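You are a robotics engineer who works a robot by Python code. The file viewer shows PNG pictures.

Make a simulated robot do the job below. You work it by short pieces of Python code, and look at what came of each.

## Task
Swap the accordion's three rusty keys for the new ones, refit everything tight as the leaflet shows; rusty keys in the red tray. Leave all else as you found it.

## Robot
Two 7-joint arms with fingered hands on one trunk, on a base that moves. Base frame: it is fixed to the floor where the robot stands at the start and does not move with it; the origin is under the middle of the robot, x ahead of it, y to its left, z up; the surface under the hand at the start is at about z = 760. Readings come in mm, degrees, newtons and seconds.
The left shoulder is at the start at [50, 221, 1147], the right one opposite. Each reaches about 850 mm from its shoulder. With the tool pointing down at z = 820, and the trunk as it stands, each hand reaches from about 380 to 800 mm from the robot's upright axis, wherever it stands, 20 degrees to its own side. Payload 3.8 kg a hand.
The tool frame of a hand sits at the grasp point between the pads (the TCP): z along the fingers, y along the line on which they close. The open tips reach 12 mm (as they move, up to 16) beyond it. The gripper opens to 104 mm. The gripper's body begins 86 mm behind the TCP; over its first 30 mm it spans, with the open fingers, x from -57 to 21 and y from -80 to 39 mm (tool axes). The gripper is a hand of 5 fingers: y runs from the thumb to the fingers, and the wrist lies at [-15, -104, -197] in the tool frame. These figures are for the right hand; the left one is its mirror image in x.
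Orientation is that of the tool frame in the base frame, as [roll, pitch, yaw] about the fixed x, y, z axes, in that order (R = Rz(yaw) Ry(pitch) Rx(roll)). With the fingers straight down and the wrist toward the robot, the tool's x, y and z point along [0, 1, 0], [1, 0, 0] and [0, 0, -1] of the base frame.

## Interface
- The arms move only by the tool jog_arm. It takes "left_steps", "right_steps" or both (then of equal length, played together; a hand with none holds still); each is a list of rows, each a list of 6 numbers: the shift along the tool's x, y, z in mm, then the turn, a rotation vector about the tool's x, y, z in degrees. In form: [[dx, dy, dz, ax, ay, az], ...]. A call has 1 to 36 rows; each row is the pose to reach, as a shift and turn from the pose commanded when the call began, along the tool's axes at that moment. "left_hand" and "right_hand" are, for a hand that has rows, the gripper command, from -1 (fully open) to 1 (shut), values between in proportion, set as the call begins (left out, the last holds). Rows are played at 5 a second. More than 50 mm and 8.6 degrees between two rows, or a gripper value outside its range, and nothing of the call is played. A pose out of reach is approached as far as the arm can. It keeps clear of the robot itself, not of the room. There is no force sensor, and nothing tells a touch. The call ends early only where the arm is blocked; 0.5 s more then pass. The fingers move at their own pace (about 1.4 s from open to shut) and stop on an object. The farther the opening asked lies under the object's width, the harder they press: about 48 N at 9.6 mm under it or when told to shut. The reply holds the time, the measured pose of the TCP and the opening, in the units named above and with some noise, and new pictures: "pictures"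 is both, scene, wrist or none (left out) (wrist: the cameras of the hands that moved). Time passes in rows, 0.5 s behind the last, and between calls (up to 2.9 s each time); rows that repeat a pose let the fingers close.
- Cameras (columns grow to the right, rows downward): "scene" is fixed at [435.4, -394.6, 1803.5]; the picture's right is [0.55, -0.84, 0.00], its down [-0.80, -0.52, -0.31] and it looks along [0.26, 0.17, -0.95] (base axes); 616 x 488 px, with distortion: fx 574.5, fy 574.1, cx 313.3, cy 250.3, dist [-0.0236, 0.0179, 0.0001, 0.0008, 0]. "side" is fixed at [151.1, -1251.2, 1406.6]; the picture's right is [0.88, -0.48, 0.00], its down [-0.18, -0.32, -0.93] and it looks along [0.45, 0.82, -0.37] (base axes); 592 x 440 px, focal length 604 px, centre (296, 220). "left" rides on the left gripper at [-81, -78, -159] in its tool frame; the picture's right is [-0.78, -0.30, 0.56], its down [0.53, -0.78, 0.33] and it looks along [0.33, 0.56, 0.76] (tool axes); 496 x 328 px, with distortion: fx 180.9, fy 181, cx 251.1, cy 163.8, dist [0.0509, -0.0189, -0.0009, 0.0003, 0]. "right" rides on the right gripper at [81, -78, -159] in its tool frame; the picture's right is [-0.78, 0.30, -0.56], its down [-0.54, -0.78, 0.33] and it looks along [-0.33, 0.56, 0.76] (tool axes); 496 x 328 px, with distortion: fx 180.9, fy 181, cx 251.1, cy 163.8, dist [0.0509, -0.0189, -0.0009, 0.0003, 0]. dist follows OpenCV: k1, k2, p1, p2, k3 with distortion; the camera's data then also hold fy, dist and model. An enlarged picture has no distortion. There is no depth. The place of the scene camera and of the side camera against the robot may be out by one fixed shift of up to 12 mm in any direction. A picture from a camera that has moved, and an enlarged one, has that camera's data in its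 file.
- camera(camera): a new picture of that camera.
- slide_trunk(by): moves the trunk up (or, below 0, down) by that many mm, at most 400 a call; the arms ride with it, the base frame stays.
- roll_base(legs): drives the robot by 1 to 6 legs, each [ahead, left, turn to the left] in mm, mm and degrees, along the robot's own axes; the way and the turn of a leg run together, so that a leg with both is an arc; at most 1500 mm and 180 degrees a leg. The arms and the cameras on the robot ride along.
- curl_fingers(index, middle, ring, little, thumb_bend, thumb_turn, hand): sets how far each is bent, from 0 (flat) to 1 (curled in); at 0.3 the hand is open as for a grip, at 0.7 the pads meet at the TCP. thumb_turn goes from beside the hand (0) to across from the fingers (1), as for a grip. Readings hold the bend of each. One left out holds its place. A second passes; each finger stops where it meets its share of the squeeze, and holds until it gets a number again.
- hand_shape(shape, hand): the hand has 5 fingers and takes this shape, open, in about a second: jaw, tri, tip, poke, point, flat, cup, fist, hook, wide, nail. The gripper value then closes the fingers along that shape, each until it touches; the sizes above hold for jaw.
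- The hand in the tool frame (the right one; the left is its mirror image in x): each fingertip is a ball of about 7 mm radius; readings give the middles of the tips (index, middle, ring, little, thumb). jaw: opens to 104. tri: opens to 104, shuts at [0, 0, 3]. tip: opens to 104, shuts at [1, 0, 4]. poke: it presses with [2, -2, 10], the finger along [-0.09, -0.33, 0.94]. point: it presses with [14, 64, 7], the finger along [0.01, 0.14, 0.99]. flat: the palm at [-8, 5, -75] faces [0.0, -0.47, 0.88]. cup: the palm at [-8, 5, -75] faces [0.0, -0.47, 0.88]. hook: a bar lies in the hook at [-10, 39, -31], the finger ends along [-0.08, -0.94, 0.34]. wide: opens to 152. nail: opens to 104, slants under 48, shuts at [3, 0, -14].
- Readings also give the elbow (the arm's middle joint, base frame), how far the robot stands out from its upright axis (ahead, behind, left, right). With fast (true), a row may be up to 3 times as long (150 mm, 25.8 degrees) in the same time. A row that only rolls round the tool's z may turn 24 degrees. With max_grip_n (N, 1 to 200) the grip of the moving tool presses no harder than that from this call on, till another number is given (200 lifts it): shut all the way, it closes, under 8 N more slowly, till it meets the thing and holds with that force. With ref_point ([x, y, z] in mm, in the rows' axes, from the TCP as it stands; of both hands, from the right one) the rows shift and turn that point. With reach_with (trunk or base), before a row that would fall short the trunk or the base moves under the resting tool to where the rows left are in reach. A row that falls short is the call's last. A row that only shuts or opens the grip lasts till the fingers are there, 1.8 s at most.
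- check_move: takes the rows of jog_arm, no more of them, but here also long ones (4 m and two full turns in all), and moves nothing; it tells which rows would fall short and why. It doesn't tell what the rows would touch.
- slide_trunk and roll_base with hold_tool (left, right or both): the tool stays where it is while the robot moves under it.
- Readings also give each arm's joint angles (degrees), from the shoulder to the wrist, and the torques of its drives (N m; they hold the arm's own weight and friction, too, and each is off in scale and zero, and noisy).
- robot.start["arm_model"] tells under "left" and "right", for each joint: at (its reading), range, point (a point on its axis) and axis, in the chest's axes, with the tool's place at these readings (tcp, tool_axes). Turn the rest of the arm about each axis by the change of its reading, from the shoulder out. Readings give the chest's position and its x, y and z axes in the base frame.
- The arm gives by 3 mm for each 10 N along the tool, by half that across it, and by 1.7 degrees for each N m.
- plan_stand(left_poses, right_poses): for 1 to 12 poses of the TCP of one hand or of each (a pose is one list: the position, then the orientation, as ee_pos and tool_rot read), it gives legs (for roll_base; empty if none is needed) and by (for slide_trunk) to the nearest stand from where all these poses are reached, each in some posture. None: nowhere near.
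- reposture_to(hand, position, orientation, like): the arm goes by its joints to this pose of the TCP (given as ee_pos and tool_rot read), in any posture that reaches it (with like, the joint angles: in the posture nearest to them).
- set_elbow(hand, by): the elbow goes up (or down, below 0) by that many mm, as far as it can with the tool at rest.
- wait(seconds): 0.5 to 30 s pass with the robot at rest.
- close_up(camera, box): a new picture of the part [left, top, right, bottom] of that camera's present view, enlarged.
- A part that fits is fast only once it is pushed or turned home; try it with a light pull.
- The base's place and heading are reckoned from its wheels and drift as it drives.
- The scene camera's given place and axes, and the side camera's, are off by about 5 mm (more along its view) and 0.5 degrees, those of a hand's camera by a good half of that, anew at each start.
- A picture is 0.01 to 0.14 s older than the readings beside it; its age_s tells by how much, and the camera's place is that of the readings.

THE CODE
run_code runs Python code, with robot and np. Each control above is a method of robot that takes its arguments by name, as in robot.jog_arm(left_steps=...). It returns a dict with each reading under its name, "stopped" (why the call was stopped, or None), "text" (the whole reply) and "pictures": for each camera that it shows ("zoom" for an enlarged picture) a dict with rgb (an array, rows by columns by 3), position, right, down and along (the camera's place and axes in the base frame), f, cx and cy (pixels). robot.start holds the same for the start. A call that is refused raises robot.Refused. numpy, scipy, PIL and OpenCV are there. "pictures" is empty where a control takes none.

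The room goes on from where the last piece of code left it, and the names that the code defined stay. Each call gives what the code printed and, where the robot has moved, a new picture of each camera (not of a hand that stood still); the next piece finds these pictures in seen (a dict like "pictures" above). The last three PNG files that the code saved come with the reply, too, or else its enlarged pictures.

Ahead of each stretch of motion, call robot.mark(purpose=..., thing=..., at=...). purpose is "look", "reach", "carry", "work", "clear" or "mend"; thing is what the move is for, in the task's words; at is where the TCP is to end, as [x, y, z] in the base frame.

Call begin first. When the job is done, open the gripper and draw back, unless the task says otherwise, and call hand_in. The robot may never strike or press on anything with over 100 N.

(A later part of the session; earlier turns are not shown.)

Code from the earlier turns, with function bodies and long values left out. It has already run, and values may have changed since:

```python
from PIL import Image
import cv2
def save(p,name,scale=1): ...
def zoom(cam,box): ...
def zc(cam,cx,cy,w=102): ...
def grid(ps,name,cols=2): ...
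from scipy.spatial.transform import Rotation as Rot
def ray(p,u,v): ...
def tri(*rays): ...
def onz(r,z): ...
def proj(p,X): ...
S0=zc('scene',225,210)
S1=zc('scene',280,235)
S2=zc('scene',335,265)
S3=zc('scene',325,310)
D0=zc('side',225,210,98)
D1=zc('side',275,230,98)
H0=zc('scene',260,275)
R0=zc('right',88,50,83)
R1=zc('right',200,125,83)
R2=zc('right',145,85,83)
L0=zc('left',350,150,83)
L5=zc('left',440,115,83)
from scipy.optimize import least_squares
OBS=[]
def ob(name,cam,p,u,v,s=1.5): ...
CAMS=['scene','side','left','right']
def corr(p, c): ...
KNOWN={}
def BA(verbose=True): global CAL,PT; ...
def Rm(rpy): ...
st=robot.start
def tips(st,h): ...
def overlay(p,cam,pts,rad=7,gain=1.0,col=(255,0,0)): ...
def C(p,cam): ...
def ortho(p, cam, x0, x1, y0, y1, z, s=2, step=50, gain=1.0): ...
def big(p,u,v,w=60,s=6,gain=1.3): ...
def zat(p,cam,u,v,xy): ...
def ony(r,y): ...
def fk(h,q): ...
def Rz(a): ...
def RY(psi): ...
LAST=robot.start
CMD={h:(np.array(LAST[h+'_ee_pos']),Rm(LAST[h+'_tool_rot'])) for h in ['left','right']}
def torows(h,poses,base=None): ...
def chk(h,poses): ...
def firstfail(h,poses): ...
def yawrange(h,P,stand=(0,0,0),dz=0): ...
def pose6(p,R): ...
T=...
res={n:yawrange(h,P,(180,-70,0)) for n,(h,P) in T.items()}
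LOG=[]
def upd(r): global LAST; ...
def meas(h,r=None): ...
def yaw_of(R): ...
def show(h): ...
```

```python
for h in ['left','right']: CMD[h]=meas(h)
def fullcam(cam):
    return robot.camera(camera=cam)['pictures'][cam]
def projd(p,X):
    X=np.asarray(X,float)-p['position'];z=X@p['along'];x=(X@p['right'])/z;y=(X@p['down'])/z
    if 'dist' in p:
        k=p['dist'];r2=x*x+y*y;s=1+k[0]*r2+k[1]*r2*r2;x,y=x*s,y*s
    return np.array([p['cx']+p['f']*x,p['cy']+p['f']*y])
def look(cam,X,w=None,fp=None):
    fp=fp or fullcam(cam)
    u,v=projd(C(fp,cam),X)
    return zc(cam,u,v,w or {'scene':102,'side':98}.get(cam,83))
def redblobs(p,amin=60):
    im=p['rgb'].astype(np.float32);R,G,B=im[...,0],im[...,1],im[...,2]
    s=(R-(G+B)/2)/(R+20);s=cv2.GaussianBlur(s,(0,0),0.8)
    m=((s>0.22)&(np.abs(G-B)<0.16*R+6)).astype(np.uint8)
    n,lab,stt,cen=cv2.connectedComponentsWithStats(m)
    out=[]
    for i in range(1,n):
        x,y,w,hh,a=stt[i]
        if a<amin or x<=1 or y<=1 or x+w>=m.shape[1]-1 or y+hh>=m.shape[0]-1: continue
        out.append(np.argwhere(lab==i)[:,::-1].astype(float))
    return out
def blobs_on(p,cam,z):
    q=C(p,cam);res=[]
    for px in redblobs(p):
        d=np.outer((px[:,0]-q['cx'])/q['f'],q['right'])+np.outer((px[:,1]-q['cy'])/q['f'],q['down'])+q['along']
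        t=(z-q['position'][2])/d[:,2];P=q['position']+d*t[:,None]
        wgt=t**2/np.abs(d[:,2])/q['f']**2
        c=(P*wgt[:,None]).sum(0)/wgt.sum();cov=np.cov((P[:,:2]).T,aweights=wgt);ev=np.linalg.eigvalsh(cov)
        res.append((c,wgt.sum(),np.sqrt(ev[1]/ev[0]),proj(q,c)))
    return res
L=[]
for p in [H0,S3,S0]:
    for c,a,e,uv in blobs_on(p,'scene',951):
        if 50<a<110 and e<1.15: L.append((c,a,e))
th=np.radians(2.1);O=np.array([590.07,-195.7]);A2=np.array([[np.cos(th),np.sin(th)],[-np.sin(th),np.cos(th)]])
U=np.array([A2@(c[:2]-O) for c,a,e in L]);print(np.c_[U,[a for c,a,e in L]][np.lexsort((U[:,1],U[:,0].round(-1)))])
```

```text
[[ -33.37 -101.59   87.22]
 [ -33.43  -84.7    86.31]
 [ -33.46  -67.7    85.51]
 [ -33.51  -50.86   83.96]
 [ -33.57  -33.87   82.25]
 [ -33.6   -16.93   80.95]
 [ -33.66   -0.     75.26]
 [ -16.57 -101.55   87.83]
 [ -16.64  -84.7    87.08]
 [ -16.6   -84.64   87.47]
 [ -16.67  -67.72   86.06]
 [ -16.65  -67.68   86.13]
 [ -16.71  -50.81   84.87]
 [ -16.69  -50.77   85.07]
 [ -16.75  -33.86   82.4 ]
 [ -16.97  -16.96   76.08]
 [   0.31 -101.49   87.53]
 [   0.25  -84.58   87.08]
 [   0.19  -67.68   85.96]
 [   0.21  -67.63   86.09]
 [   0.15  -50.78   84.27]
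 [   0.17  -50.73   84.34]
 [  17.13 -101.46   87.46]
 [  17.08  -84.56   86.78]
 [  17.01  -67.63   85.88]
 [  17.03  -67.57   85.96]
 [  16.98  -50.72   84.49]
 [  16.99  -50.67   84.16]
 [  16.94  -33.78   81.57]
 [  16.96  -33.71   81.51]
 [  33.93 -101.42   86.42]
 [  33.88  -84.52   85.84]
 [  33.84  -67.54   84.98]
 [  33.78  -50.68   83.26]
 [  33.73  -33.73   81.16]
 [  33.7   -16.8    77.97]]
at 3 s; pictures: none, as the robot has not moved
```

```python
from scipy.sparse import lil_matrix
EP0={('left',tuple(st['pictures']['left']['position'])),('right',tuple(st['pictures']['right']['position']))}
GRID=np.array([590.07,-195.7,951.0,2.1,16.9]);DOBS=[];EPT=np.zeros(3);SHOT={}
def gridpts(g,ij):
    t=np.radians(g[3]);ij=np.asarray(ij,float)*g[4]
    return np.c_[g[0]+ij[:,0]*np.cos(t)-ij[:,1]*np.sin(t),g[1]+ij[:,0]*np.sin(t)+ij[:,1]*np.cos(t),np.full(len(ij),g[2])]
def nop(p): return {k:v for k,v in p.items() if k!='rgb'}
def add_diamonds(p,cam,tol=6,verbose=True):
    ij=[];uv=[];ds=[]
    t=np.radians(GRID[3]);A=np.array([[np.cos(t),np.sin(t)],[-np.sin(t),np.cos(t)]])
    for c,a,e,u in blobs_on(p,cam,GRID[2]):
        if not(65<a<105 and e<1.13): continue
        w=A@(c[:2]-GRID[:2])/GRID[4];k=np.round(w);d=(w-k)*GRID[4]
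        if abs(k[0])<=2 and abs(k[1])<=6 and np.linalg.norm(d)<tol: ij.append(k);uv.append(u);ds.append(d)
    if ij: DOBS.append((cam,nop(p),np.array(ij),np.array(uv)))
    if verbose: print(cam,len(ij),np.mean(ds,0) if ds else None,np.std(ds,0) if ds else None)
def skey(c,p): return (c,tuple(np.round(p['position'],1)))
def planar(q,e,piv=np.array([0,0,0.])):
    Rr=Rz(e[2]);q=dict(q);q['position']=Rr@(q['position']-piv)+piv+[e[0],e[1],0]
    for k in ['right','down','along']: q[k]=Rr@q[k]
    return q
def BA(verbose=True,show=None):
    global CAL,PT,GRID,EPT,SHOT
    cnt={}
    for o in OBS: cnt[o[0]]=cnt.get(o[0],0)+1
    names=sorted(n for n in cnt if cnt[n]>1 or n in KNOWN)
    shots=sorted({skey(o[1],o[2]) for o in OBS if o[1] in('left','right')}|{skey(d[0],d[1]) for d in DOBS if d[0] in('left','right')})
    x0=[CAL[c] for c in CAMS]+[EPT,GRID]+[SHOT.get(s,np.zeros(6)) for s in shots]
    for n in names: x0.append(PT[n] if n in PT else KNOWN[n][0] if n in KNOWN else tri(*[ray(C(o[2],o[1]),o[3],o[4]) for o in OBS if o[0]==n])[0])
    x0=np.concatenate(x0);so=32;po=so+6*len(shots)
    pri={'scene':[9,9,10,.6,.6,.6],'side':[9,9,10,.6,.6,.6],'left':[2,2,3,.3,.3,.3],'right':[2,2,3,.3,.3,.3]}
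    def cam(x,c,p,cache,own=False):
        key=(c,id(p),own)
        if key in cache: return cache[key]
        k=CAMS.index(c);cc=x[6*k:6*k+6]
        if c in('left','right'):
            s=skey(c,p)
            if not own: i=shots.index(s);cc=cc+x[so+6*i:so+6*i+6]
            q=corr(p,cc)
            if s in EP0: q=planar(q,x[24:27])
        else: q=corr(p,cc)
        cache[key]=q;return q
    use=[o for o in OBS if o[0] in names]
    def f(x):
        r=[];cache={}
        for n,c,p,u,v,s in use:
            i=names.index(n);r.append((proj(cam(x,c,p,cache,own=(n in KNOWN and n[0]==c[0].upper())),x[po+3*i:po+3*i+3])-[u,v])/s)
        for c,p,ij,uv in DOBS: r.append(((proj(cam(x,c,p,cache),gridpts(x[27:32],ij))-uv)/0.8).ravel())
        for k,c in enumerate(CAMS): r.append(x[6*k:6*k+6]/pri[c])
        r.append(x[24:27]/[4,4,0.4])
        r.append((x[so:po].reshape(-1,6)/[.3,.3,.3,.08,.08,.08]).ravel())
        for n in KNOWN:
            if n in names:
                i=names.index(n);K=np.array(KNOWN[n][0])
                if len(n)==2: K=Rz(x[26])@K+[x[24],x[25],0]
                r.append((x[po+3*i:po+3*i+3]-K)/KNOWN[n][1])
        return np.concatenate(r)
    s=least_squares(f,x0,loss='soft_l1',f_scale=2)
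    CAL={c:s.x[6*k:6*k+6] for k,c in enumerate(CAMS)};EPT=s.x[24:27];GRID=s.x[27:32]
    SHOT={sh:s.x[so+6*i:so+6*i+6] for i,sh in enumerate(shots)}
    PT.update({n:s.x[po+3*i:po+3*i+3] for i,n in enumerate(names)})
    sd=np.sqrt(np.diag(np.linalg.pinv(s.jac.T@s.jac)))
    if verbose:
        for k,c in enumerate(CAMS): print(c,CAL[c],sd[6*k:6*k+6])
        print('drift',EPT,'grid',GRID,sd[27:32])
        for i,n in enumerate(names):
            if (show is None and n not in KNOWN) or (show and n in show): print(n,PT[n],sd[po+3*i:po+3*i+3])
        res=s.fun[:2*len(use)].reshape(-1,2);nd=sum(2*len(d[2]) for d in DOBS)
        print('rms',np.sqrt((res**2).mean()),'diam px',0.8*np.sqrt((s.fun[2*len(use):2*len(use)+nd]**2).mean()),[(o[0],o[1],r_.round(1)) for o,r_ in zip(use,res) if np.linalg.norm(r_)>2])
for p,c in [(H0,'scene'),(S3,'scene'),(S1,'scene'),(R0,'right'),(R1,'right'),(R2,'right'),(L0,'left'),(L5,'left'),(D0,'side'),(D1,'side')]: add_diamonds(p,c)
fr=fullcam('right');fl=fullcam('left')
N=[look('right',[600,-290,951],fp=fr),look('right',[600,-215,951],fp=fr),look('right',PT['Ch'],fp=fr),look('right',PT['B2'],fp=fr)]
M=[look('left',[620,-90,951],fp=fl),look('left',[615,-170,951],fp=fl),look('left',PT['Ch'],fp=fl),look('left',PT['Bh'],fp=fl),look('left',PT['Ah'],fp=fl),look('left',PT['G1'],fp=fl)]
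for p in N[:2]: add_diamonds(p,'right',8)
for p in M[:2]: add_diamonds(p,'left',8)
names=['G1','G2','B1','B2','Ch','Cb','Bh','Bb','Ah','Ab']
grid([overlay(p,'right',[PT[n] for n in names],rad=1) for p in N]+[overlay(p,'left',[PT[n] for n in names],rad=1) for p in M],'a.png',cols=3)
```

```text
scene 17 [ 0.12 -0.05] [0.12 0.08]
scene 19 [ 0.22 -0.06] [0.11 0.08]
scene 3 [-0.05  0.12] [0.04 0.04]
right 6 [-0.02  0.03] [0.08 0.05]
right 24 [ 0.76 -0.44] [0.22 0.1 ]
right 24 [ 0.33 -0.01] [0.26 0.11]
left 9 [ 0.24 -0.06] [0.1  0.06]
left 16 [ 0.5 -0.2] [0.15 0.07]
side 3 [0.71 1.69] [0.28 0.36]
side 2 [1.24 1.73] [0.1 0.2]
right 10 [ 1.55 -2.38] [0.09 0.03]
right 0 None None
left 5 [ 1.19 -1.1 ] [0.06 0.03]
left 9 [ 1.41 -1.19] [0.09 0.04]
at 3 s; pictures: a.png
```

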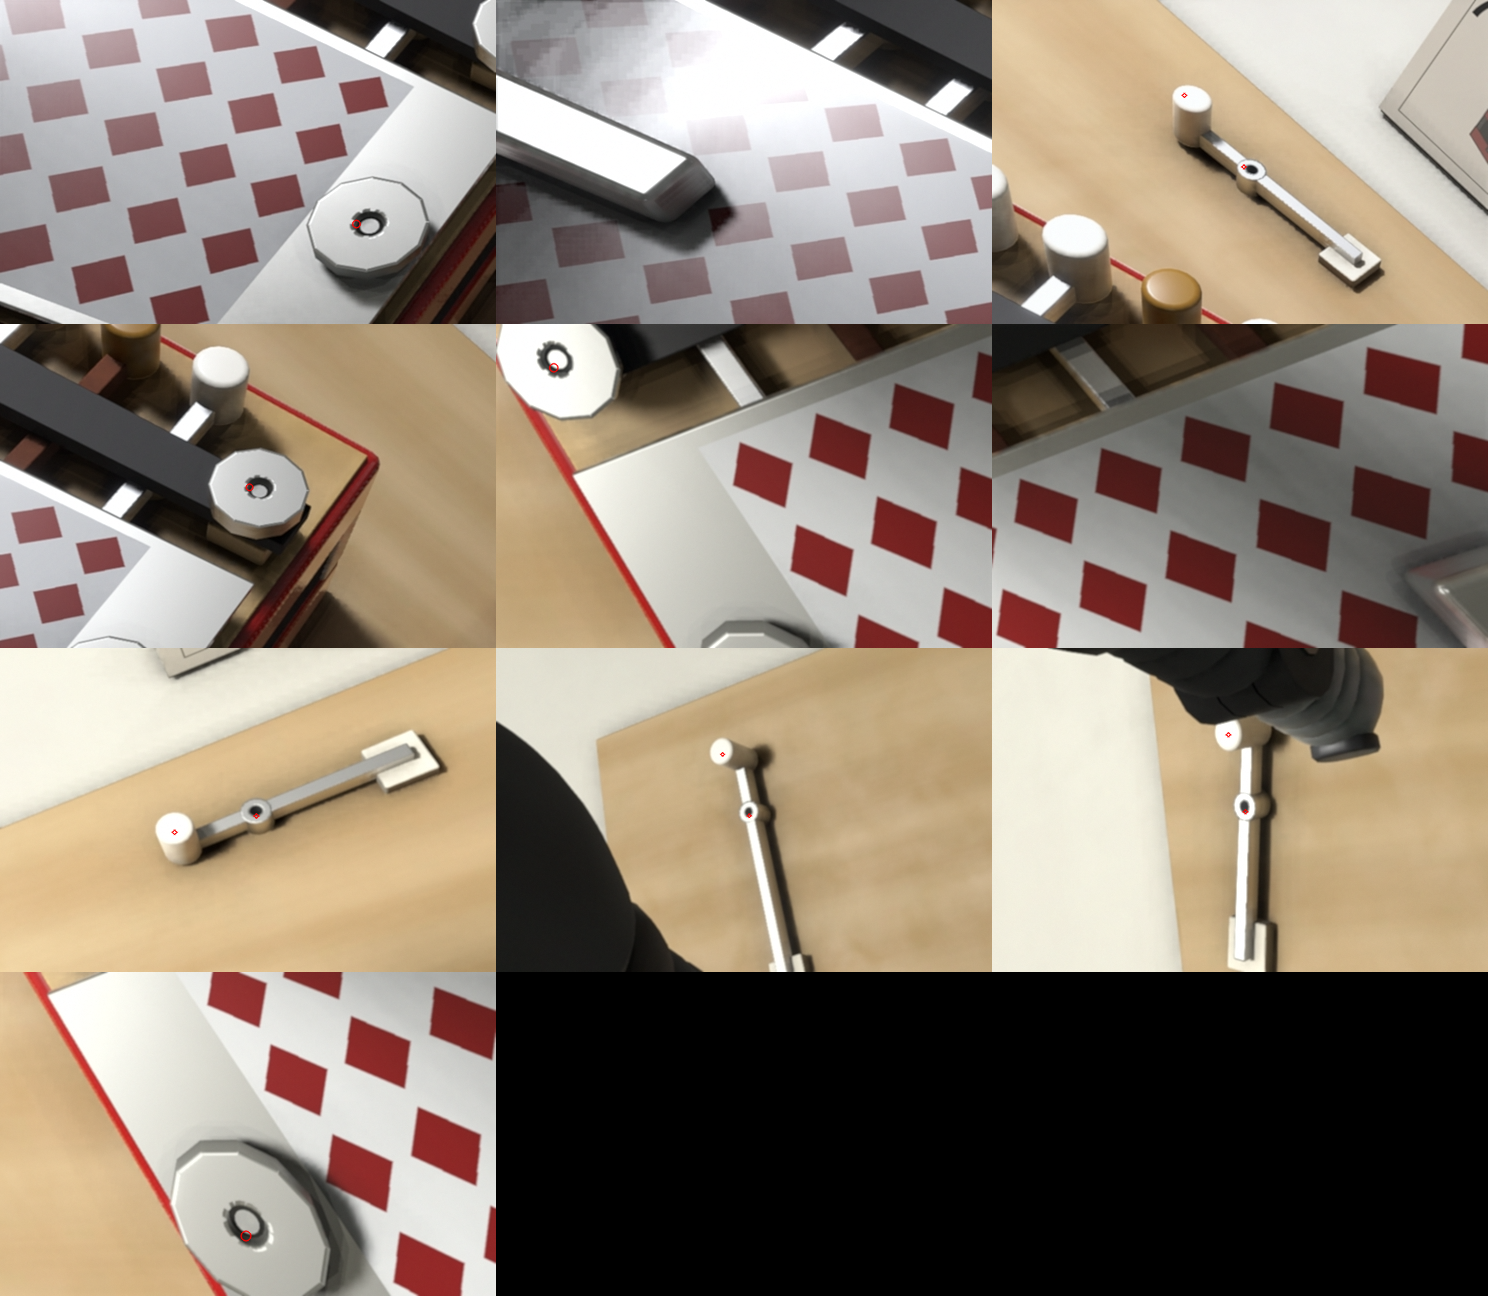

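```python
for n,c,p,u,v in [('G2','right',N[0],369,221),('Cb','right',N[2],199,99),('Ch','right',N[2],259,170),('B2','right',N[3],259,164),('k8','right',N[3],220,43),('gFR','right',N[3],253,260),
 ('B1','left',M[0],59,34),('gFL','left',M[0],78,150),('Cb','left',M[2],174,181),('Ch','left',M[2],256,163),('Bb','left',M[3],225,105),('Bh','left',M[3],252,164),('Ab','left',M[4],235,87),('Ah','left',M[4],252,158),('G1','left',M[5],248,254)]: ob(n,c,p,u,v,2)
BA()
fs=fullcam('side');fc=fullcam('scene')
tl=tips(LAST,'left');tr=tips(LAST,'right')
V=[look('side',tr[[1,4]].mean(0),fp=fs),look('side',tl[4],fp=fs),look('scene',tl[[0,4]].mean(0),fp=fc),look('scene',tr[1],fp=fc)]
grid([overlay(V[0],'side',tr,gain=1.8),overlay(V[1],'side',tl,gain=1.8),overlay(V[2],'scene',tl,gain=1.8),overlay(V[3],'scene',tr,gain=1.8)],'a.png')
```

```text
scene [ 4.81  7.    0.15  0.34 -0.2  -0.15] [1.42 1.59 1.24 0.11 0.1  0.1 ]
side [ 4.72  6.4  -5.22 -0.12  0.38 -0.03] [2.17 1.62 3.33 0.1  0.1  0.11]
left [ 3.15  0.35 -0.6  -0.08  0.12 -0.44] [0.55 0.49 0.75 0.1  0.11 0.1 ]
right [-0.76 -0.26 -1.46  0.34  0.04  0.05] [0.55 0.56 0.68 0.12 0.1  0.09]
drift [ 1.43 -1.73 -0.  ] grid [ 592.15 -197.84  952.33    2.33   16.89] [0.63 0.58 0.97 0.1  0.03]
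Ab [717.21 205.3  797.7 ] [1.64 2.5  3.85]
Ah [688.04 217.89 780.79] [1.46 2.37 3.57]
B1 [655.22 -69.95 966.05] [0.72 0.72 1.11]
B2 [ 664.85 -320.06  966.83] [0.77 0.63 1.11]
Bb [906.29 128.26 796.79] [1.98 1.83 2.64]
Bh [873.95 132.74 781.08] [1.86 1.79 2.59]
Cb [ 856.79 -157.38  799.02] [1.27 0.86 1.81]
Ch [ 852.12 -189.12  781.69] [1.27 0.84 1.84]
G1 [587.1  -73.01 966.18] [0.68 0.72 1.05]
G2 [ 597.15 -322.4   965.94] [0.71 0.63 1.04]
bdBL [560.63 297.51 766.39] [1.29 2.05 2.27]
bdFR [ 810.78 -662.    767.68] [1.59 1.34 2.03]
gBL [541.47 -62.64 951.94] [0.9  1.04 1.31]
gBR [ 552.17 -336.88  950.83] [0.74 0.71 1.06]
gFL [631.95 -58.54 951.83] [0.73 0.74 1.14]
gFR [ 643.34 -333.11  951.56] [0.77 0.64 1.12]
k1 [688.35 -99.31 959.43] [0.85 0.87 1.33]
k8 [ 695.66 -287.95  959.63] [0.77 0.6  1.08]
rms 0.44093836631649286 diam px 0.3687090764546127 []
at 3 s; pictures: a.png
```

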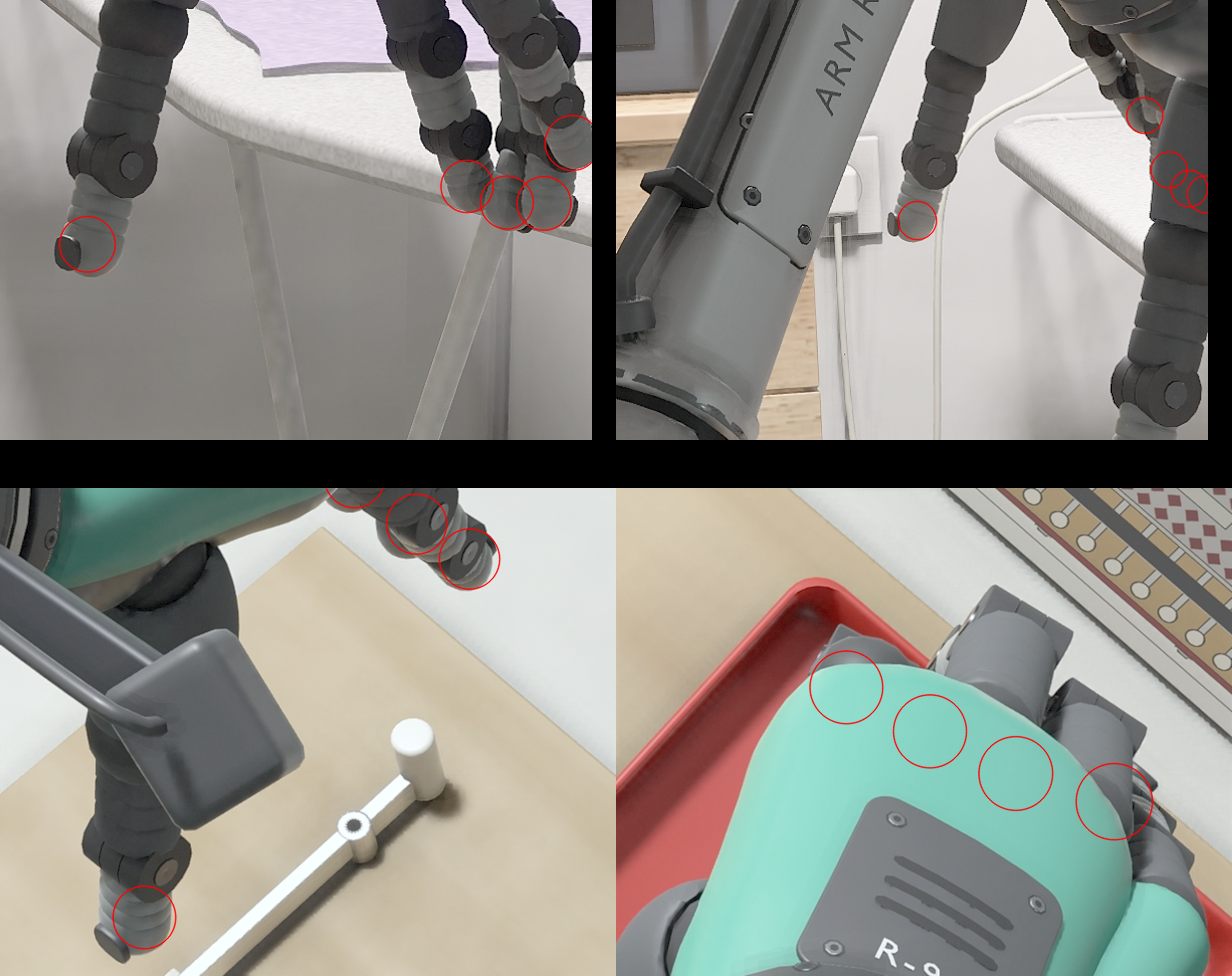

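```python
from scipy.spatial.transform import Slerp
def gv(gap): return float(np.clip(1-gap/52.,-1,1))
def plan(h,wps,start=None,acc=0.45):
    """wps: (pos,R[,mm per row[,deg per row]]); eased start and end, rounded corners come from the arm's own lag"""
    p0,Ra=start or CMD[h];segs=[]
    for w in wps:
        p,R=np.array(w[0],float),w[1];v=w[2] if len(w)>2 else 42;wv=w[3] if len(w)>3 else 7.5
        rv=Rot.from_matrix(R@Ra.T).as_rotvec()
        n=max(np.linalg.norm(p-p0)/v,np.degrees(np.linalg.norm(rv))/wv,1e-6)
        segs.append((p0,Ra,p,rv,n));p0,Ra=p,R
    tot=sum(s[4] for s in segs)
    N=max(1,int(np.ceil(tot+ (2*(1-acc) if tot>2 else 0))))
    w=np.ones(N)
    if N>3: w[0]=w[-1]=acc
    ss=np.cumsum(w)/w.sum()*tot;out=[]
    for s in ss:
        for k,(a,Ra,b,rv,n) in enumerate(segs):
            if s<=n+1e-9 or k==len(segs)-1:
                t=min(1,s/n);out.append((a+(b-a)*t,Rot.from_rotvec(rv*t).as_matrix()@Ra));break
            s-=n
    return out
def play(h,poses,grip=None,force=None,quiet=False,**kw):
    for i in range(0,len(poses),36):
        ch=poses[i:i+36];a={h+'_steps':torows(h,ch)}
        if grip is not None and i==0: a[h+'_hand']=grip
        if force is not None and i==0: a['max_grip_n']=force
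        r=upd(robot.jog_arm(**a,**kw))
        if r['stopped']:
            print('STOPPED',r['stopped']);print(r['text']);CMD[h]=meas(h);raise RuntimeError('stopped')
        CMD[h]=(np.array(ch[-1][0],float),ch[-1][1])
    if not quiet: show(h)
    return r
def move(h,wps,grip=None,force=None,check=True,**kw):
    ps=plan(h,wps)
    if check:
        k,t=firstfail(h,ps[:36])
        if t: raise RuntimeError('short: '+t)
    return play(h,ps,grip,force,**kw)
def fing(h): print(h,LAST[h+'_shape'],'tips',LAST[h+'_fingertips'],'bend',LAST[h+'_bend'],'elbow',LAST[h+'_elbow'],'q',LAST[h+'_joint angles'],'tau',LAST[h+'_joint torques'])
G2=PT['G2'].copy()
robot.mark(purpose='reach',thing='right grille nut',at=[597,-322,1005])
upd(robot.hand_shape(shape='tri',hand='right'));fing('right')
move('right',[([G2[0],G2[1]-15,1050],RY(10)),([G2[0],G2[1],1005],RY(10),25)],grip=gv(42));fing('right')
```

```text
right tri tips [[7.7, 58.1, 3.7], [-9.0, 60.1, 3.7], [-25.1, -7.2, -52.4], [-37.0, -8.9, -56.0], [-0.6, -59.3, 2.1]] bend [0.31, 0.3, 0.93, 0.93, 0.3, 0.97] elbow [318.3, -572.4, 1106.0] q [55.3, 72.1, -2.0, 112.3, 76.6, -105.1, 22.4] tau [7.66, 7.14, 5.07, 0.03, -0.31, 0.67, 0.01]
right pos [ 599.  -323.9 1004.8] yaw 9.90 err [ 1.85 -1.5  -0.2 ] [-0.28 -0.15 -0.1 ] gap 42.0 stopped None t 6.1
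right tri tips [[8.9, 28.1, 3.2], [-7.5, 28.7, 4.3], [-25.0, -6.9, -55.1], [-36.3, -8.6, -62.6], [-0.1, -28.8, 2.4]] bend [0.53, 0.54, 0.95, 0.96, 0.54, 1.0] elbow [302.2, -560.6, 1051.8] q [28.9, 67.7, -5.9, 135.5, 63.8, -87.0, 35.1] tau [6.27, 7.33, 5.99, 1.08, -0.49, 0.66, 0.07]
at 6 s; pictures: scene, right, side
```

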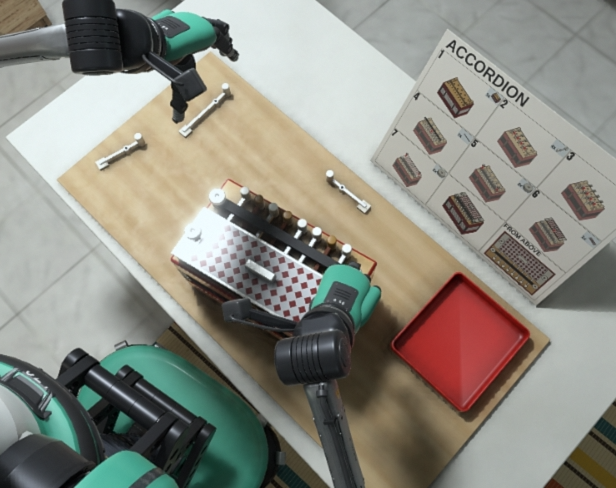

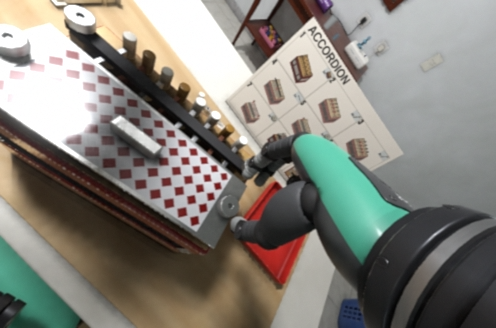

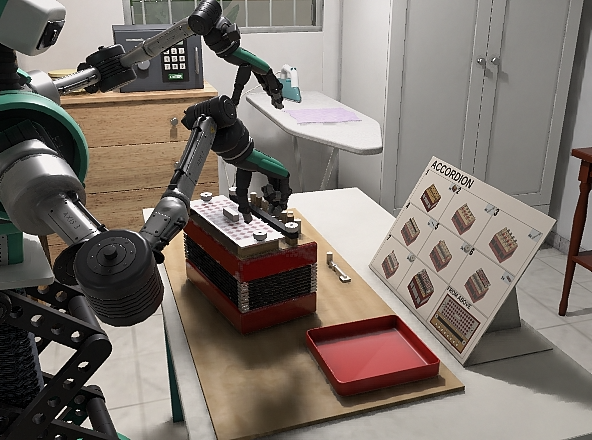

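```python
fr=fullcam('right')
N=[look('right',PT['G2'],fp=fr),look('right',[600,-280,951],fp=fr),look('right',[575,-245,951],fp=fr),look('right',[600,-150,951],fp=fr)]
for p in N: add_diamonds(p,'right')
tr=tips(LAST,'right')
V=look('side',[597,-322,985],fp=fs)
grid([overlay(overlay(N[0],'right',[PT['G2']],rad=3.5) is None and N[0] or dict(N[0],rgb=overlay(N[0],'right',[PT['G2']],rad=3.5)),'right',tr),overlay(V,'side',tr,gain=1.6)],'a.png')
BA(show=['G1','G2','B1','B2'])
print(fr['position'],meas('right')[0]+meas('right')[1]@[81,-78,-159])
```

```text
right 5 [1.9  0.48] [0.13 0.08]
right 13 [1.83 0.39] [0.14 0.04]
right 14 [2.01 0.38] [0.12 0.06]
right 2 [1.94 0.42] [0.06 0.01]
scene [ 3.5   7.14  0.11  0.41 -0.08 -0.12] [1.37 1.57 1.16 0.11 0.09 0.1 ]
side [ 3.75  6.39 -6.01 -0.11  0.47 -0.08] [2.1  1.6  2.98 0.09 0.1  0.1 ]
left [ 3.05  0.64 -0.16  0.03  0.1  -0.47] [0.53 0.49 0.68 0.1  0.11 0.09]
right [-1.62 -0.02 -2.06  0.38  0.22  0.07] [0.5  0.52 0.64 0.1  0.09 0.08]
drift [ 2.27 -1.29 -0.02] grid [ 593.38 -197.56  952.03    2.28   16.9 ] [0.55 0.46 0.79 0.1  0.03]
B1 [656.56 -69.69 965.83] [0.66 0.57 0.94]
B2 [ 666.   -319.93  966.73] [0.71 0.57 0.96]
G1 [588.41 -72.67 965.85] [0.61 0.55 0.89]
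G2 [ 598.22 -322.2   965.74] [0.64 0.57 0.91]
rms 0.45644350051100496 diam px 0.3654839062989666 []
[ 510.3 -256.2 1163. ] [ 507.82 -256.75 1163.24]
at 6 s; pictures: a.png
```

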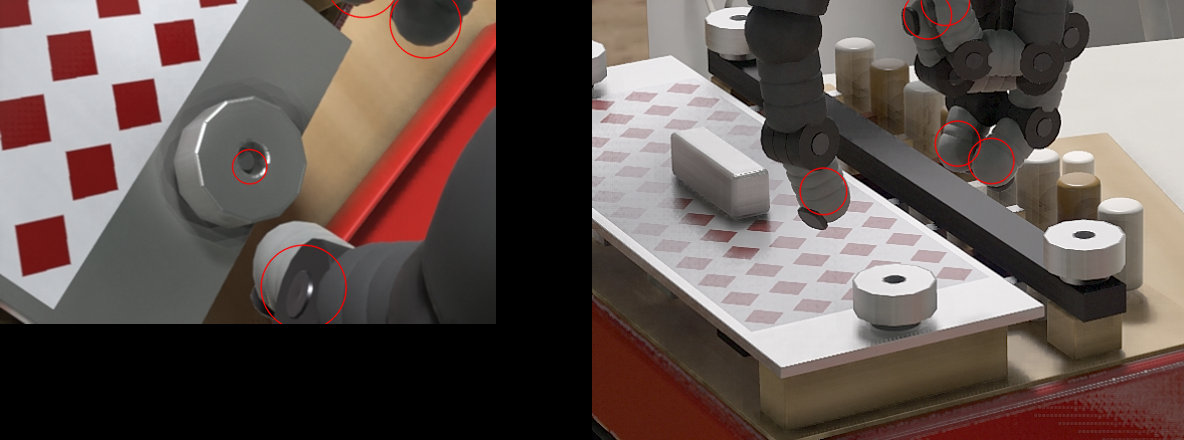

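```python
r=robot.camera(camera='right');print(r['text']);print(r.keys())
def camM(p): 
    M=np.stack([p['right'],p['down'],p['along']],1);U,_,Vt=np.linalg.svd(M);return U@Vt
for rr in [robot.start]:
    for h in ['left','right']:
        p,R=meas(h,rr);c=rr['pictures'][h];print(h,R.T@(c['position']-p),(R.T@camM(c)).round(4).tolist())
p,R=meas('right');print(R.T@(seen['right']['position']-p) if 'right' in seen else None, R.T@(fr['position']-p),(R.T@camM(fr)).round(4).tolist())
```

```text
taken
dict_keys(['stopped', 'text', 'taken', 'pictures'])
left [ -80.67  -77.06 -160.53] [[-0.7743, 0.5371, 0.3346], [-0.298, -0.776, 0.5559], [0.5582, 0.3308, 0.7609]]
right [  80.6   -78.76 -160.12] [[-0.7765, -0.5345, -0.3336], [0.2969, -0.7774, 0.5545], [-0.5558, 0.3316, 0.7624]]
[  81.11  -75.46 -158.76] [  81.11  -75.46 -158.76] [[-0.7766, -0.5351, -0.3326], [0.2974, -0.7767, 0.5552], [-0.5554, 0.3322, 0.7623]]
at 6 s; pictures: none, as the robot has not moved
```

```python
for l in LOG: print(l['clock'],l['left_ee_pos'],l['left_tool_rot'],l['right_ee_pos'],l['right_tool_rot'],l['robot x, y, heading'],l['chest position'],l['left_joint angles'])
print(fl['position'],fullcam('left')['position'],fullcam('left')['position'])
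for l in LOG:
    p,R=meas('left',l);print(R.T@(fullcam('left')['position']-p),R.T@(fl['position']-p))
```

```text
2.7 [735.7, -26.4, 1135.7] [179.8, -0.1, 90.1] [606.9, -460.6, 1160.9] [179.9, 0.2, 89.9] [183.5, -74.9, -0.2] [179.0, -71.7, 1154.7] [106.6, 26.8, -71.3, 91.0, -114.8, 95.2, -121.0]
3.6 [735.4, -26.0, 1133.4] [179.8, -0.1, 90.1] [607.1, -460.6, 1160.7] [179.9, 0.2, 89.9] [183.4, -74.9, -0.2] [179.3, -71.7, 1154.7] [106.5, 27.0, -71.3, 91.2, -114.9, 95.1, -121.0]
6.1 [735.5, -26.0, 1133.4] [179.8, -0.1, 90.1] [599.0, -323.9, 1004.8] [179.9, 0.3, 99.9] [183.4, -74.9, -0.2] [180.1, -71.9, 1156.2] [106.3, 27.0, -71.5, 91.2, -114.9, 95.0, -121.0]
[ 655.9 -106.3 1294.2] [ 656.8 -105.7 1293.2] [ 656.8 -105.7 1293.2]
[ -78.89  -78.49 -157.91] [ -79.48  -79.39 -158.92]
[ -79.28  -78.18 -160.21] [ -79.88  -79.08 -161.22]
[ -79.28  -78.28 -160.21] [ -79.88  -79.18 -161.22]
at 6 s; pictures: none, as the robot has not moved
```

```python
upd(robot.wait(seconds=0.5));show('right');fing('right');print(LAST['chest position'])
for h in ['right','left']:
    c=fullcam(h);p,R=meas(h);print(h,p,c['position'],R.T@(c['position']-p),(R.T@camM(c)).round(4).tolist())
```

```text
right pos [ 598.5 -323.7 1004.3] yaw 10.00 err [ 1.35 -1.3  -0.7 ] [-0.28 -0.15  0.  ] gap 42.0 stopped None t 6.7
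right tri tips [[8.9, 28.1, 3.2], [-7.5, 28.7, 4.3], [-25.0, -6.9, -55.1], [-36.3, -8.6, -62.6], [-0.1, -28.8, 2.4]] bend [0.53, 0.54, 0.95, 0.96, 0.54, 1.0] elbow [300.3, -561.3, 1049.8] q [28.7, 67.7, -5.8, 135.6, 63.8, -87.0, 35.2] tau [6.91, 7.7, 5.68, 0.74, -0.43, 0.56, 0.04]
[180.1, -71.9, 1156.2]
right [ 598.5 -323.7 1004.3] [ 509.  -257.2 1162.1] [  80.2   -76.32 -158.36] [[-0.7759, -0.5343, -0.3354], [0.297, -0.7784, 0.553], [-0.5565, 0.3295, 0.7627]]
left [ 735.4  -26.  1133.4] [ 656.7 -105.7 1293.2] [ -79.28  -78.28 -160.21] [[-0.7763, 0.5355, 0.3326], [-0.2971, -0.7761, 0.5562], [0.556, 0.3329, 0.7616]]
at 7 s; pictures: scene, side
```

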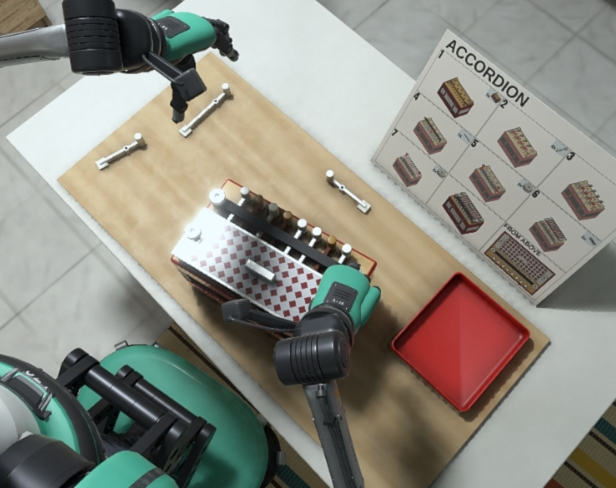

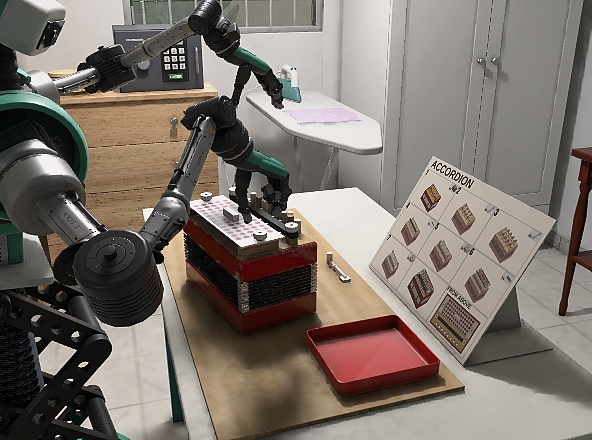

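```python
MOUNT={}
for h in ['left','right']:
    p,R=meas(h,robot.start);c=robot.start['pictures'][h];MOUNT[h]=(R.T@(c['position']-p),R.T@camM(c))
def ctool(h,c=None):
    c=c or fullcam(h);R=camM(c)@MOUNT[h][1].T
    return c['position']-R@MOUNT[h][0],R
def ctips(h,c=None):
    p,R=ctool(h,c);return p+np.array(LAST[h+'_fingertips'])@R.T
ERRLOG=[]
def state(h,label=''):
    c=fullcam(h);p,R=ctool(h,c);pc,Rc=CMD[h];pm,Rmm=meas(h)
    ERRLOG.append((h,label,pc.copy(),Rc.copy(),p,R,pm,Rmm))
    print(label,'cam-TCP',p,'yaw %.2f'%yaw_of(R),'| cam-cmd',p-pc,np.degrees(Rot.from_matrix(R@Rc.T).as_rotvec()),'| read-cmd',pm-pc,'gap',LAST[h+'_finger_gap'])
    return p-pc
def locate(p,cam,u,v,z): return onz(ray(C(p,cam),u,v),z)
print('nut in close view',locate(N[0],'right',253,159,965.8),PT['G2'])
off=state('right')
GC=np.array([0.4,1.0,0])   # nut axis in the tool frame
nut=np.r_[locate(N[0],'right',253,159,965.8)[:2],965.8]
tgt=nut-RY(10)@GC-off
robot.mark(purpose='reach',thing='right grille nut',at=list(tgt))
move('right',[(tgt+[0,0,15],RY(10),15),(tgt,RY(10),7)]);state('right');fing('right')
def views(h,X,name='a.png',rad=12.8,extra=(),w=None):
    c=fullcam(h);a=look(h,X,fp=c,w=w);b=look('side',X,fp=fs);T_=ctips(h,c)[[0,1,4]]
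    ims=[np.array(Image.fromarray(a['rgb']).resize((744,486),Image.LANCZOS)),np.clip(255*(b['rgb']/255.)**(1/1.5),0,255).astype(np.uint8)]+list(extra)
    grid(ims,name);return a,b
a,b=views('right',nut)
```

```text
nut in close view [ 598.68 -322.23  965.8 ] [ 598.22 -322.2   965.74]
 cam-TCP [ 600.71 -324.06 1002.55] yaw 9.94 | cam-cmd [ 3.57 -1.66 -2.45] [-0.38 -0.08 -0.06] | read-cmd [ 1.35 -1.3  -0.7 ] gap 42.0
right pos [ 596.3 -321.3  967.3] yaw 10.00 err [ 2.11 -0.16 -0.95] [-0.28 -0.15  0.  ] gap 42.0 stopped None t 7.9
 cam-TCP [ 597.83 -321.6   965.92] yaw 10.00 | cam-cmd [ 3.64 -0.46 -2.33] [-0.25 -0.1  -0.  ] | read-cmd [ 2.11 -0.16 -0.95] gap 42.0
right tri tips [[8.9, 28.1, 3.2], [-7.6, 29.1, 4.8], [-25.0, -6.9, -55.1], [-36.3, -8.6, -62.6], [-0.1, -28.8, 2.4]] bend [0.53, 0.54, 0.95, 0.96, 0.54, 1.0] elbow [283.8, -562.2, 1044.2] q [18.8, 67.8, -3.4, 137.0, 58.7, -81.8, 35.3] tau [6.12, 7.23, 5.95, 1.31, -0.5, 0.61, 0.02]
at 8 s; pictures: scene, right, side, a.png
```

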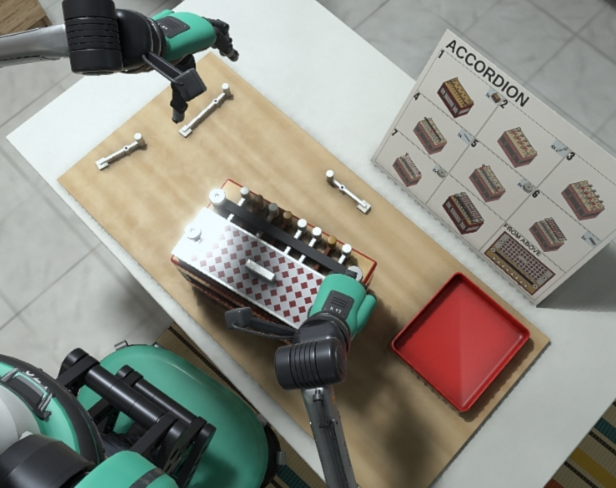

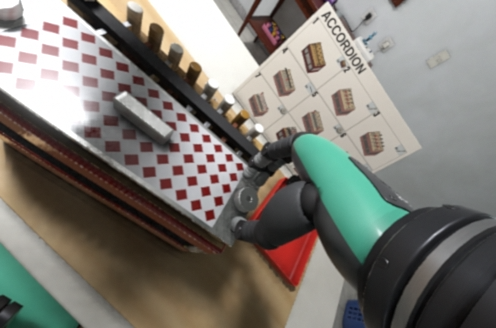

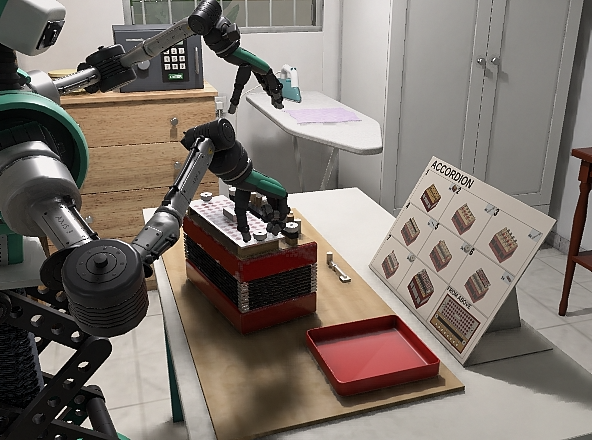

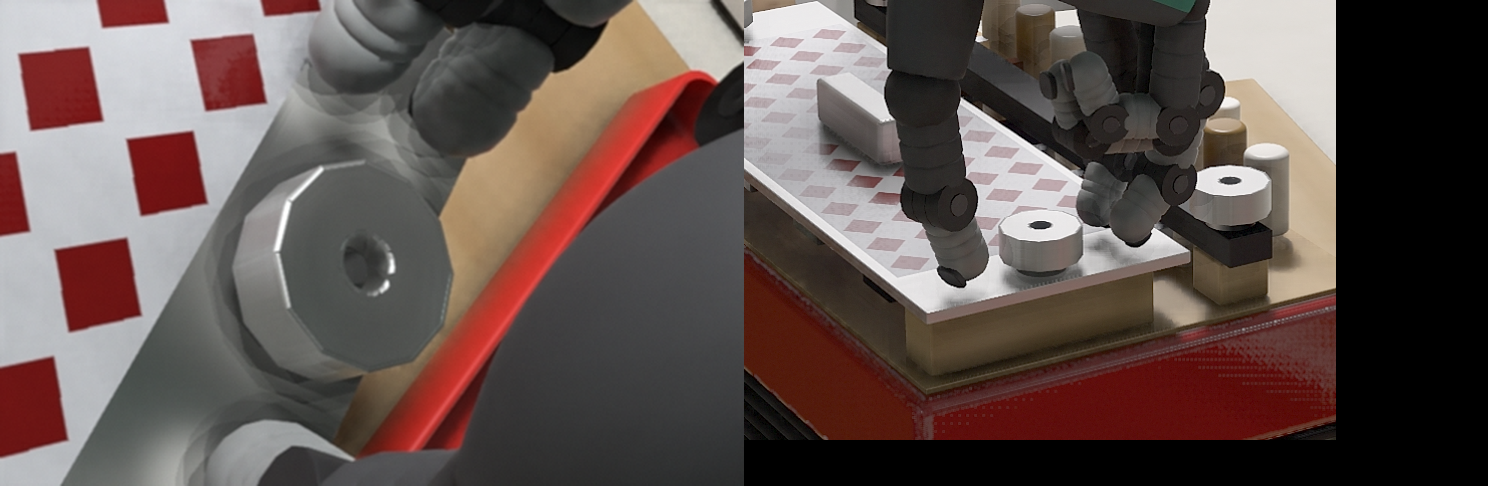

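```python
def calshot(h,pts,verbose=False):
    c=fullcam(h)
    for X in pts: add_diamonds(look(h,X,fp=c),h,verbose=verbose)
ob('G2','right',N[0],253,159,2);ob('G2','right',a,369/1.5,264/1.5,2)
calshot('right',[[600,-285,952],[575,-265,952],[610,-240,952]],True)
BA(show=['G1','G2','B1','B2'])
print({k:v.round(2) for k,v in SHOT.items()})
T_=ctips('right')[[0,1,4]]
c=fullcam('right');a2=look('right',PT['G2'],fp=c,w=110)
grid([overlay(a2,'right',T_,gain=1.4),overlay(b,'side',T_,gain=1.6),overlay(b,'side',tips(LAST,'right')[[0,1,4]],gain=1.6)],'a.png')
```

```text
right 11 [-1.42  0.32] [0.08 0.03]
right 10 [-1.28  0.36] [0.09 0.05]
right 10 [-1.4   0.28] [0.09 0.06]
scene [ 3.57  7.31 -0.32  0.4  -0.1  -0.12] [1.35 1.56 1.12 0.1  0.09 0.09]
side [ 3.51  6.16 -6.85 -0.14  0.47 -0.07] [2.04 1.58 2.84 0.08 0.1  0.1 ]
left [ 3.02  0.66 -0.13  0.01  0.11 -0.45] [0.52 0.48 0.67 0.1  0.11 0.09]
right [-1.47  0.09 -1.99  0.4   0.2   0.06] [0.47 0.49 0.62 0.1  0.08 0.08]
drift [ 1.94 -1.11 -0.04] grid [ 593.05 -197.51  951.69    2.28   16.91] [0.51 0.43 0.74 0.09 0.03]
B1 [656.3  -69.53 965.47] [0.62 0.53 0.89]
B2 [ 665.71 -319.98  966.43] [0.67 0.55 0.92]
G1 [588.09 -72.52 965.52] [0.57 0.52 0.84]
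G2 [ 597.74 -322.46  965.78] [0.58 0.51 0.81]
rms 0.45511158469189006 diam px 0.3554473369371212 []
{('left', (np.float64(474.2), np.float64(-33.5), np.float64(1294.2))): array([ 0.13,  0.08, -0.04, -0.06, -0.04, -0.01]), ('left', (np.float64(655.9), np.float64(-106.3), np.float64(1294.2))): array([-0.22, -0.18, -0.01,  0.1 ,  0.  , -0.02]), ('right', (np.float64(347.5), np.float64(-305.1), np.float64(1322.1))): array([-0.31,  0.04,  0.41, -0.08, -0.03,  0.03]), ('right', (np.float64(506.0), np.float64(-255.2), np.float64(1125.6))): array([ 0.29, -0.16,  0.13,  0.09,  0.07, -0.  ]), ('right', (np.float64(510.3), np.float64(-256.2), np.float64(1163.0))): array([-0.25,  0.5 , -0.43, -0.1 , -0.02, -0.06]), ('right', (np.float64(529.1), np.float64(-379.6), np.float64(1320.0))): array([ 0.09, -0.19, -0.17,  0.08, -0.03,  0.05])}
at 8 s; pictures: a.png
```

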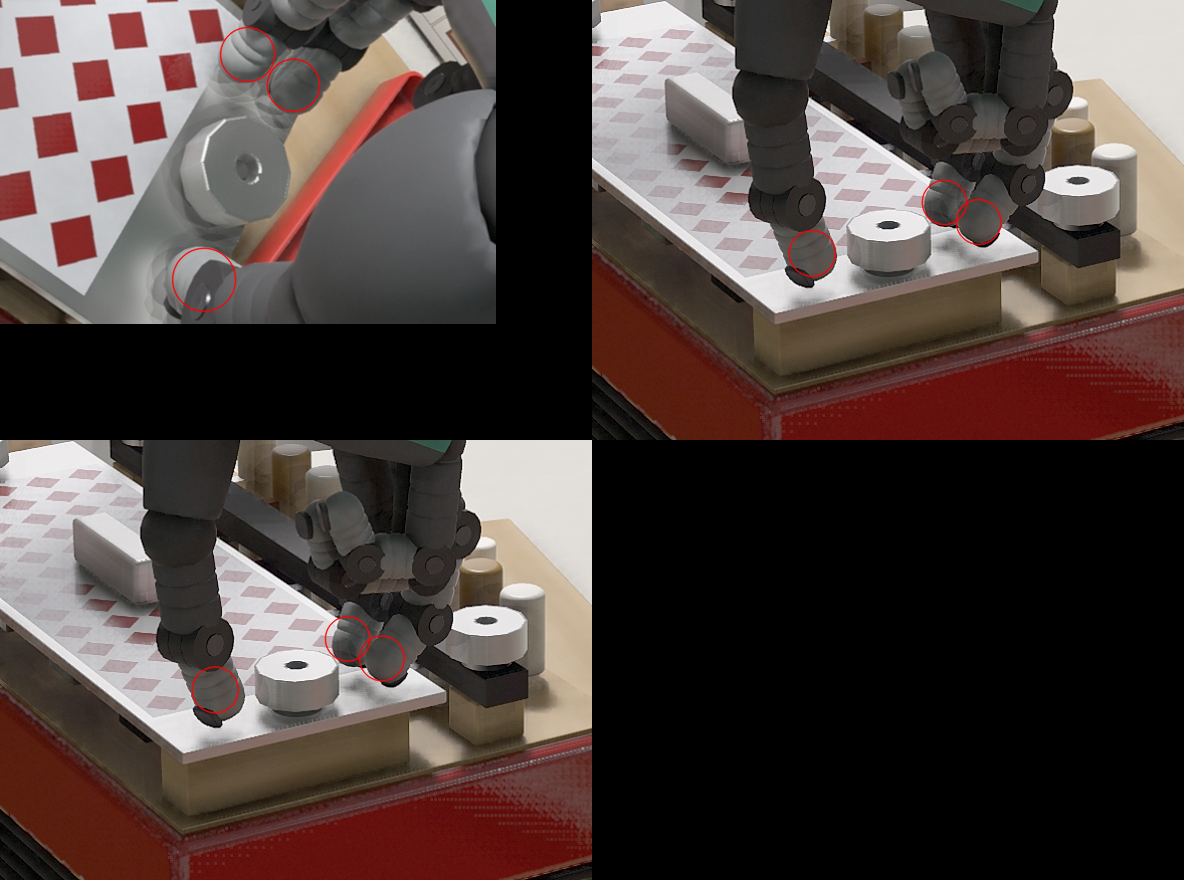

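```python
from scipy.optimize import minimize
from scipy.ndimage import map_coordinates
def grads(p,sig=1.0):
    g=np.sqrt(p['rgb'].astype(np.float32)/255.)
    g=cv2.GaussianBlur(g,(0,0),sig)
    return cv2.Sobel(g,cv2.CV_32F,1,0,ksize=3)/8,cv2.Sobel(g,cv2.CV_32F,0,1,ksize=3)/8
def edgescore(q,G,P,Tn,cap=0.04):
    uv=proj(q,P);t=proj(q,P+0.2*Tn)-uv;n=np.stack([-t[...,1],t[...,0]],-1);n/=np.linalg.norm(n,axis=-1,keepdims=True)+1e-9
    sh=uv.shape[:-1];u=uv[...,0].astype(np.float32).reshape(-1,sh[-1]);v=uv[...,1].astype(np.float32).reshape(-1,sh[-1])
    gx=cv2.remap(G[0],u,v,cv2.INTER_LINEAR).reshape(*sh,3);gy=cv2.remap(G[1],u,v,cv2.INTER_LINEAR).reshape(*sh,3)
    s=np.linalg.norm(gx*n[...,0:1]+gy*n[...,1:2],axis=-1)/1.73
    return np.tanh(s/cap).mean(-1)
def poly(R,th,n=12,k=6):
    a=np.radians(th)+np.arange(n+1)*2*np.pi/n;V=np.c_[R*np.cos(a),R*np.sin(a),0*a];t=(np.arange(k)+.5)/k
    P=(V[:-1,None]*(1-t[None,:,None])+V[1:,None]*t[None,:,None]).reshape(-1,3);Tn=np.repeat(V[1:]-V[:-1],k,0)
    return P,Tn/np.linalg.norm(Tn,axis=1,keepdims=True)
def circ(R,n=40,a0=0,a1=360):
    a=np.radians(np.linspace(a0,a1,n,endpoint=False));return np.c_[R*np.cos(a),R*np.sin(a),0*a],np.c_[-np.sin(a),np.cos(a),0*a]
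def fitshape(p,cam,X0,shape,ths=(0,),rng=4,step=0.4,cap=0.04,draw=None):
    q=C(p,cam);G=grads(p,1.5);best=(-1,)
    d=np.arange(-rng,rng+1e-6,step);D=np.stack(np.meshgrid(d,d,[0.]),-1).reshape(-1,1,3)
    for th in ths:
        P,Tn=shape(th);s=edgescore(q,G,np.array(X0)+D+P,Tn,cap);i=s.argmax()
        if s[i]>best[0]: best=(s[i],D[i,0],th)
    G=grads(p,0.9)
    def f(x):
        P,Tn=shape(x[2]);return -edgescore(q,G,(np.array(X0)+[x[0],x[1],0]+P)[None],Tn,cap*1.5)[0]
    x0=np.array([best[1][0],best[1][1],best[2]])
    r=minimize(f,x0,method='Nelder-Mead',options=dict(initial_simplex=x0+np.r_[np.zeros((1,3)),np.diag([.2,.2,1.])],xatol=.01,fatol=1e-5))
    X=np.array(X0)+[r.x[0],r.x[1],0]
    im=p['rgb'].copy()
    for u in proj(q,X+shape(r.x[2])[0]): cv2.circle(im,(int(u[0]*16),int(u[1]*16)),12,(255,0,0),-1,cv2.LINE_AA,4)
    return X,r.x[2],-r.fun,im
def nutshape(th):
    a,b=poly(12.7,th);c,d=circ(3.4,20);return np.r_[a,c],np.r_[b,d]
def fitnut(p,cam,X0,rng=4):
    X,th,s,im=fitshape(p,cam,X0,nutshape,np.arange(0,30,3),rng);return X,th%30,s,im
def intool(h,X,c=None):
    p,R=ctool(h,c);return R.T@(np.array(X)-p)
ims=[]
for p,cam,n in [(a,'right','G2'),(N[0],'right','G2'),(S3,'scene','G2'),(S2,'scene','B2'),(S0,'scene','G1'),(S0,'scene','B1')]:
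    X,th,s,im=fitnut(p,cam,np.r_[PT[n][:2],965.8]);print(cam,n,X,round(th,1),round(s,2),intool('right',X,p) if cam=='right' else '');ims.append(im)
grid(ims,'a.png',3)
```

```text
right G2 [ 596.92 -322.46  965.8 ] 2.2 0.49 [-0.69 -1.05  0.12]
right G2 [ 598.92 -322.51  965.8 ] 2.0 0.46 [ 0.89 -3.37 37.62]
scene G2 [ 597.62 -322.44  965.8 ] 2.6 0.69 
scene B2 [ 666.04 -319.45  965.8 ] 2.0 0.84 
scene G1 [588.29 -72.38 965.8 ] 1.3 0.53 
scene B1 [656.2  -69.35 965.8 ] 2.4 0.65
at 8 s; pictures: a.png
```

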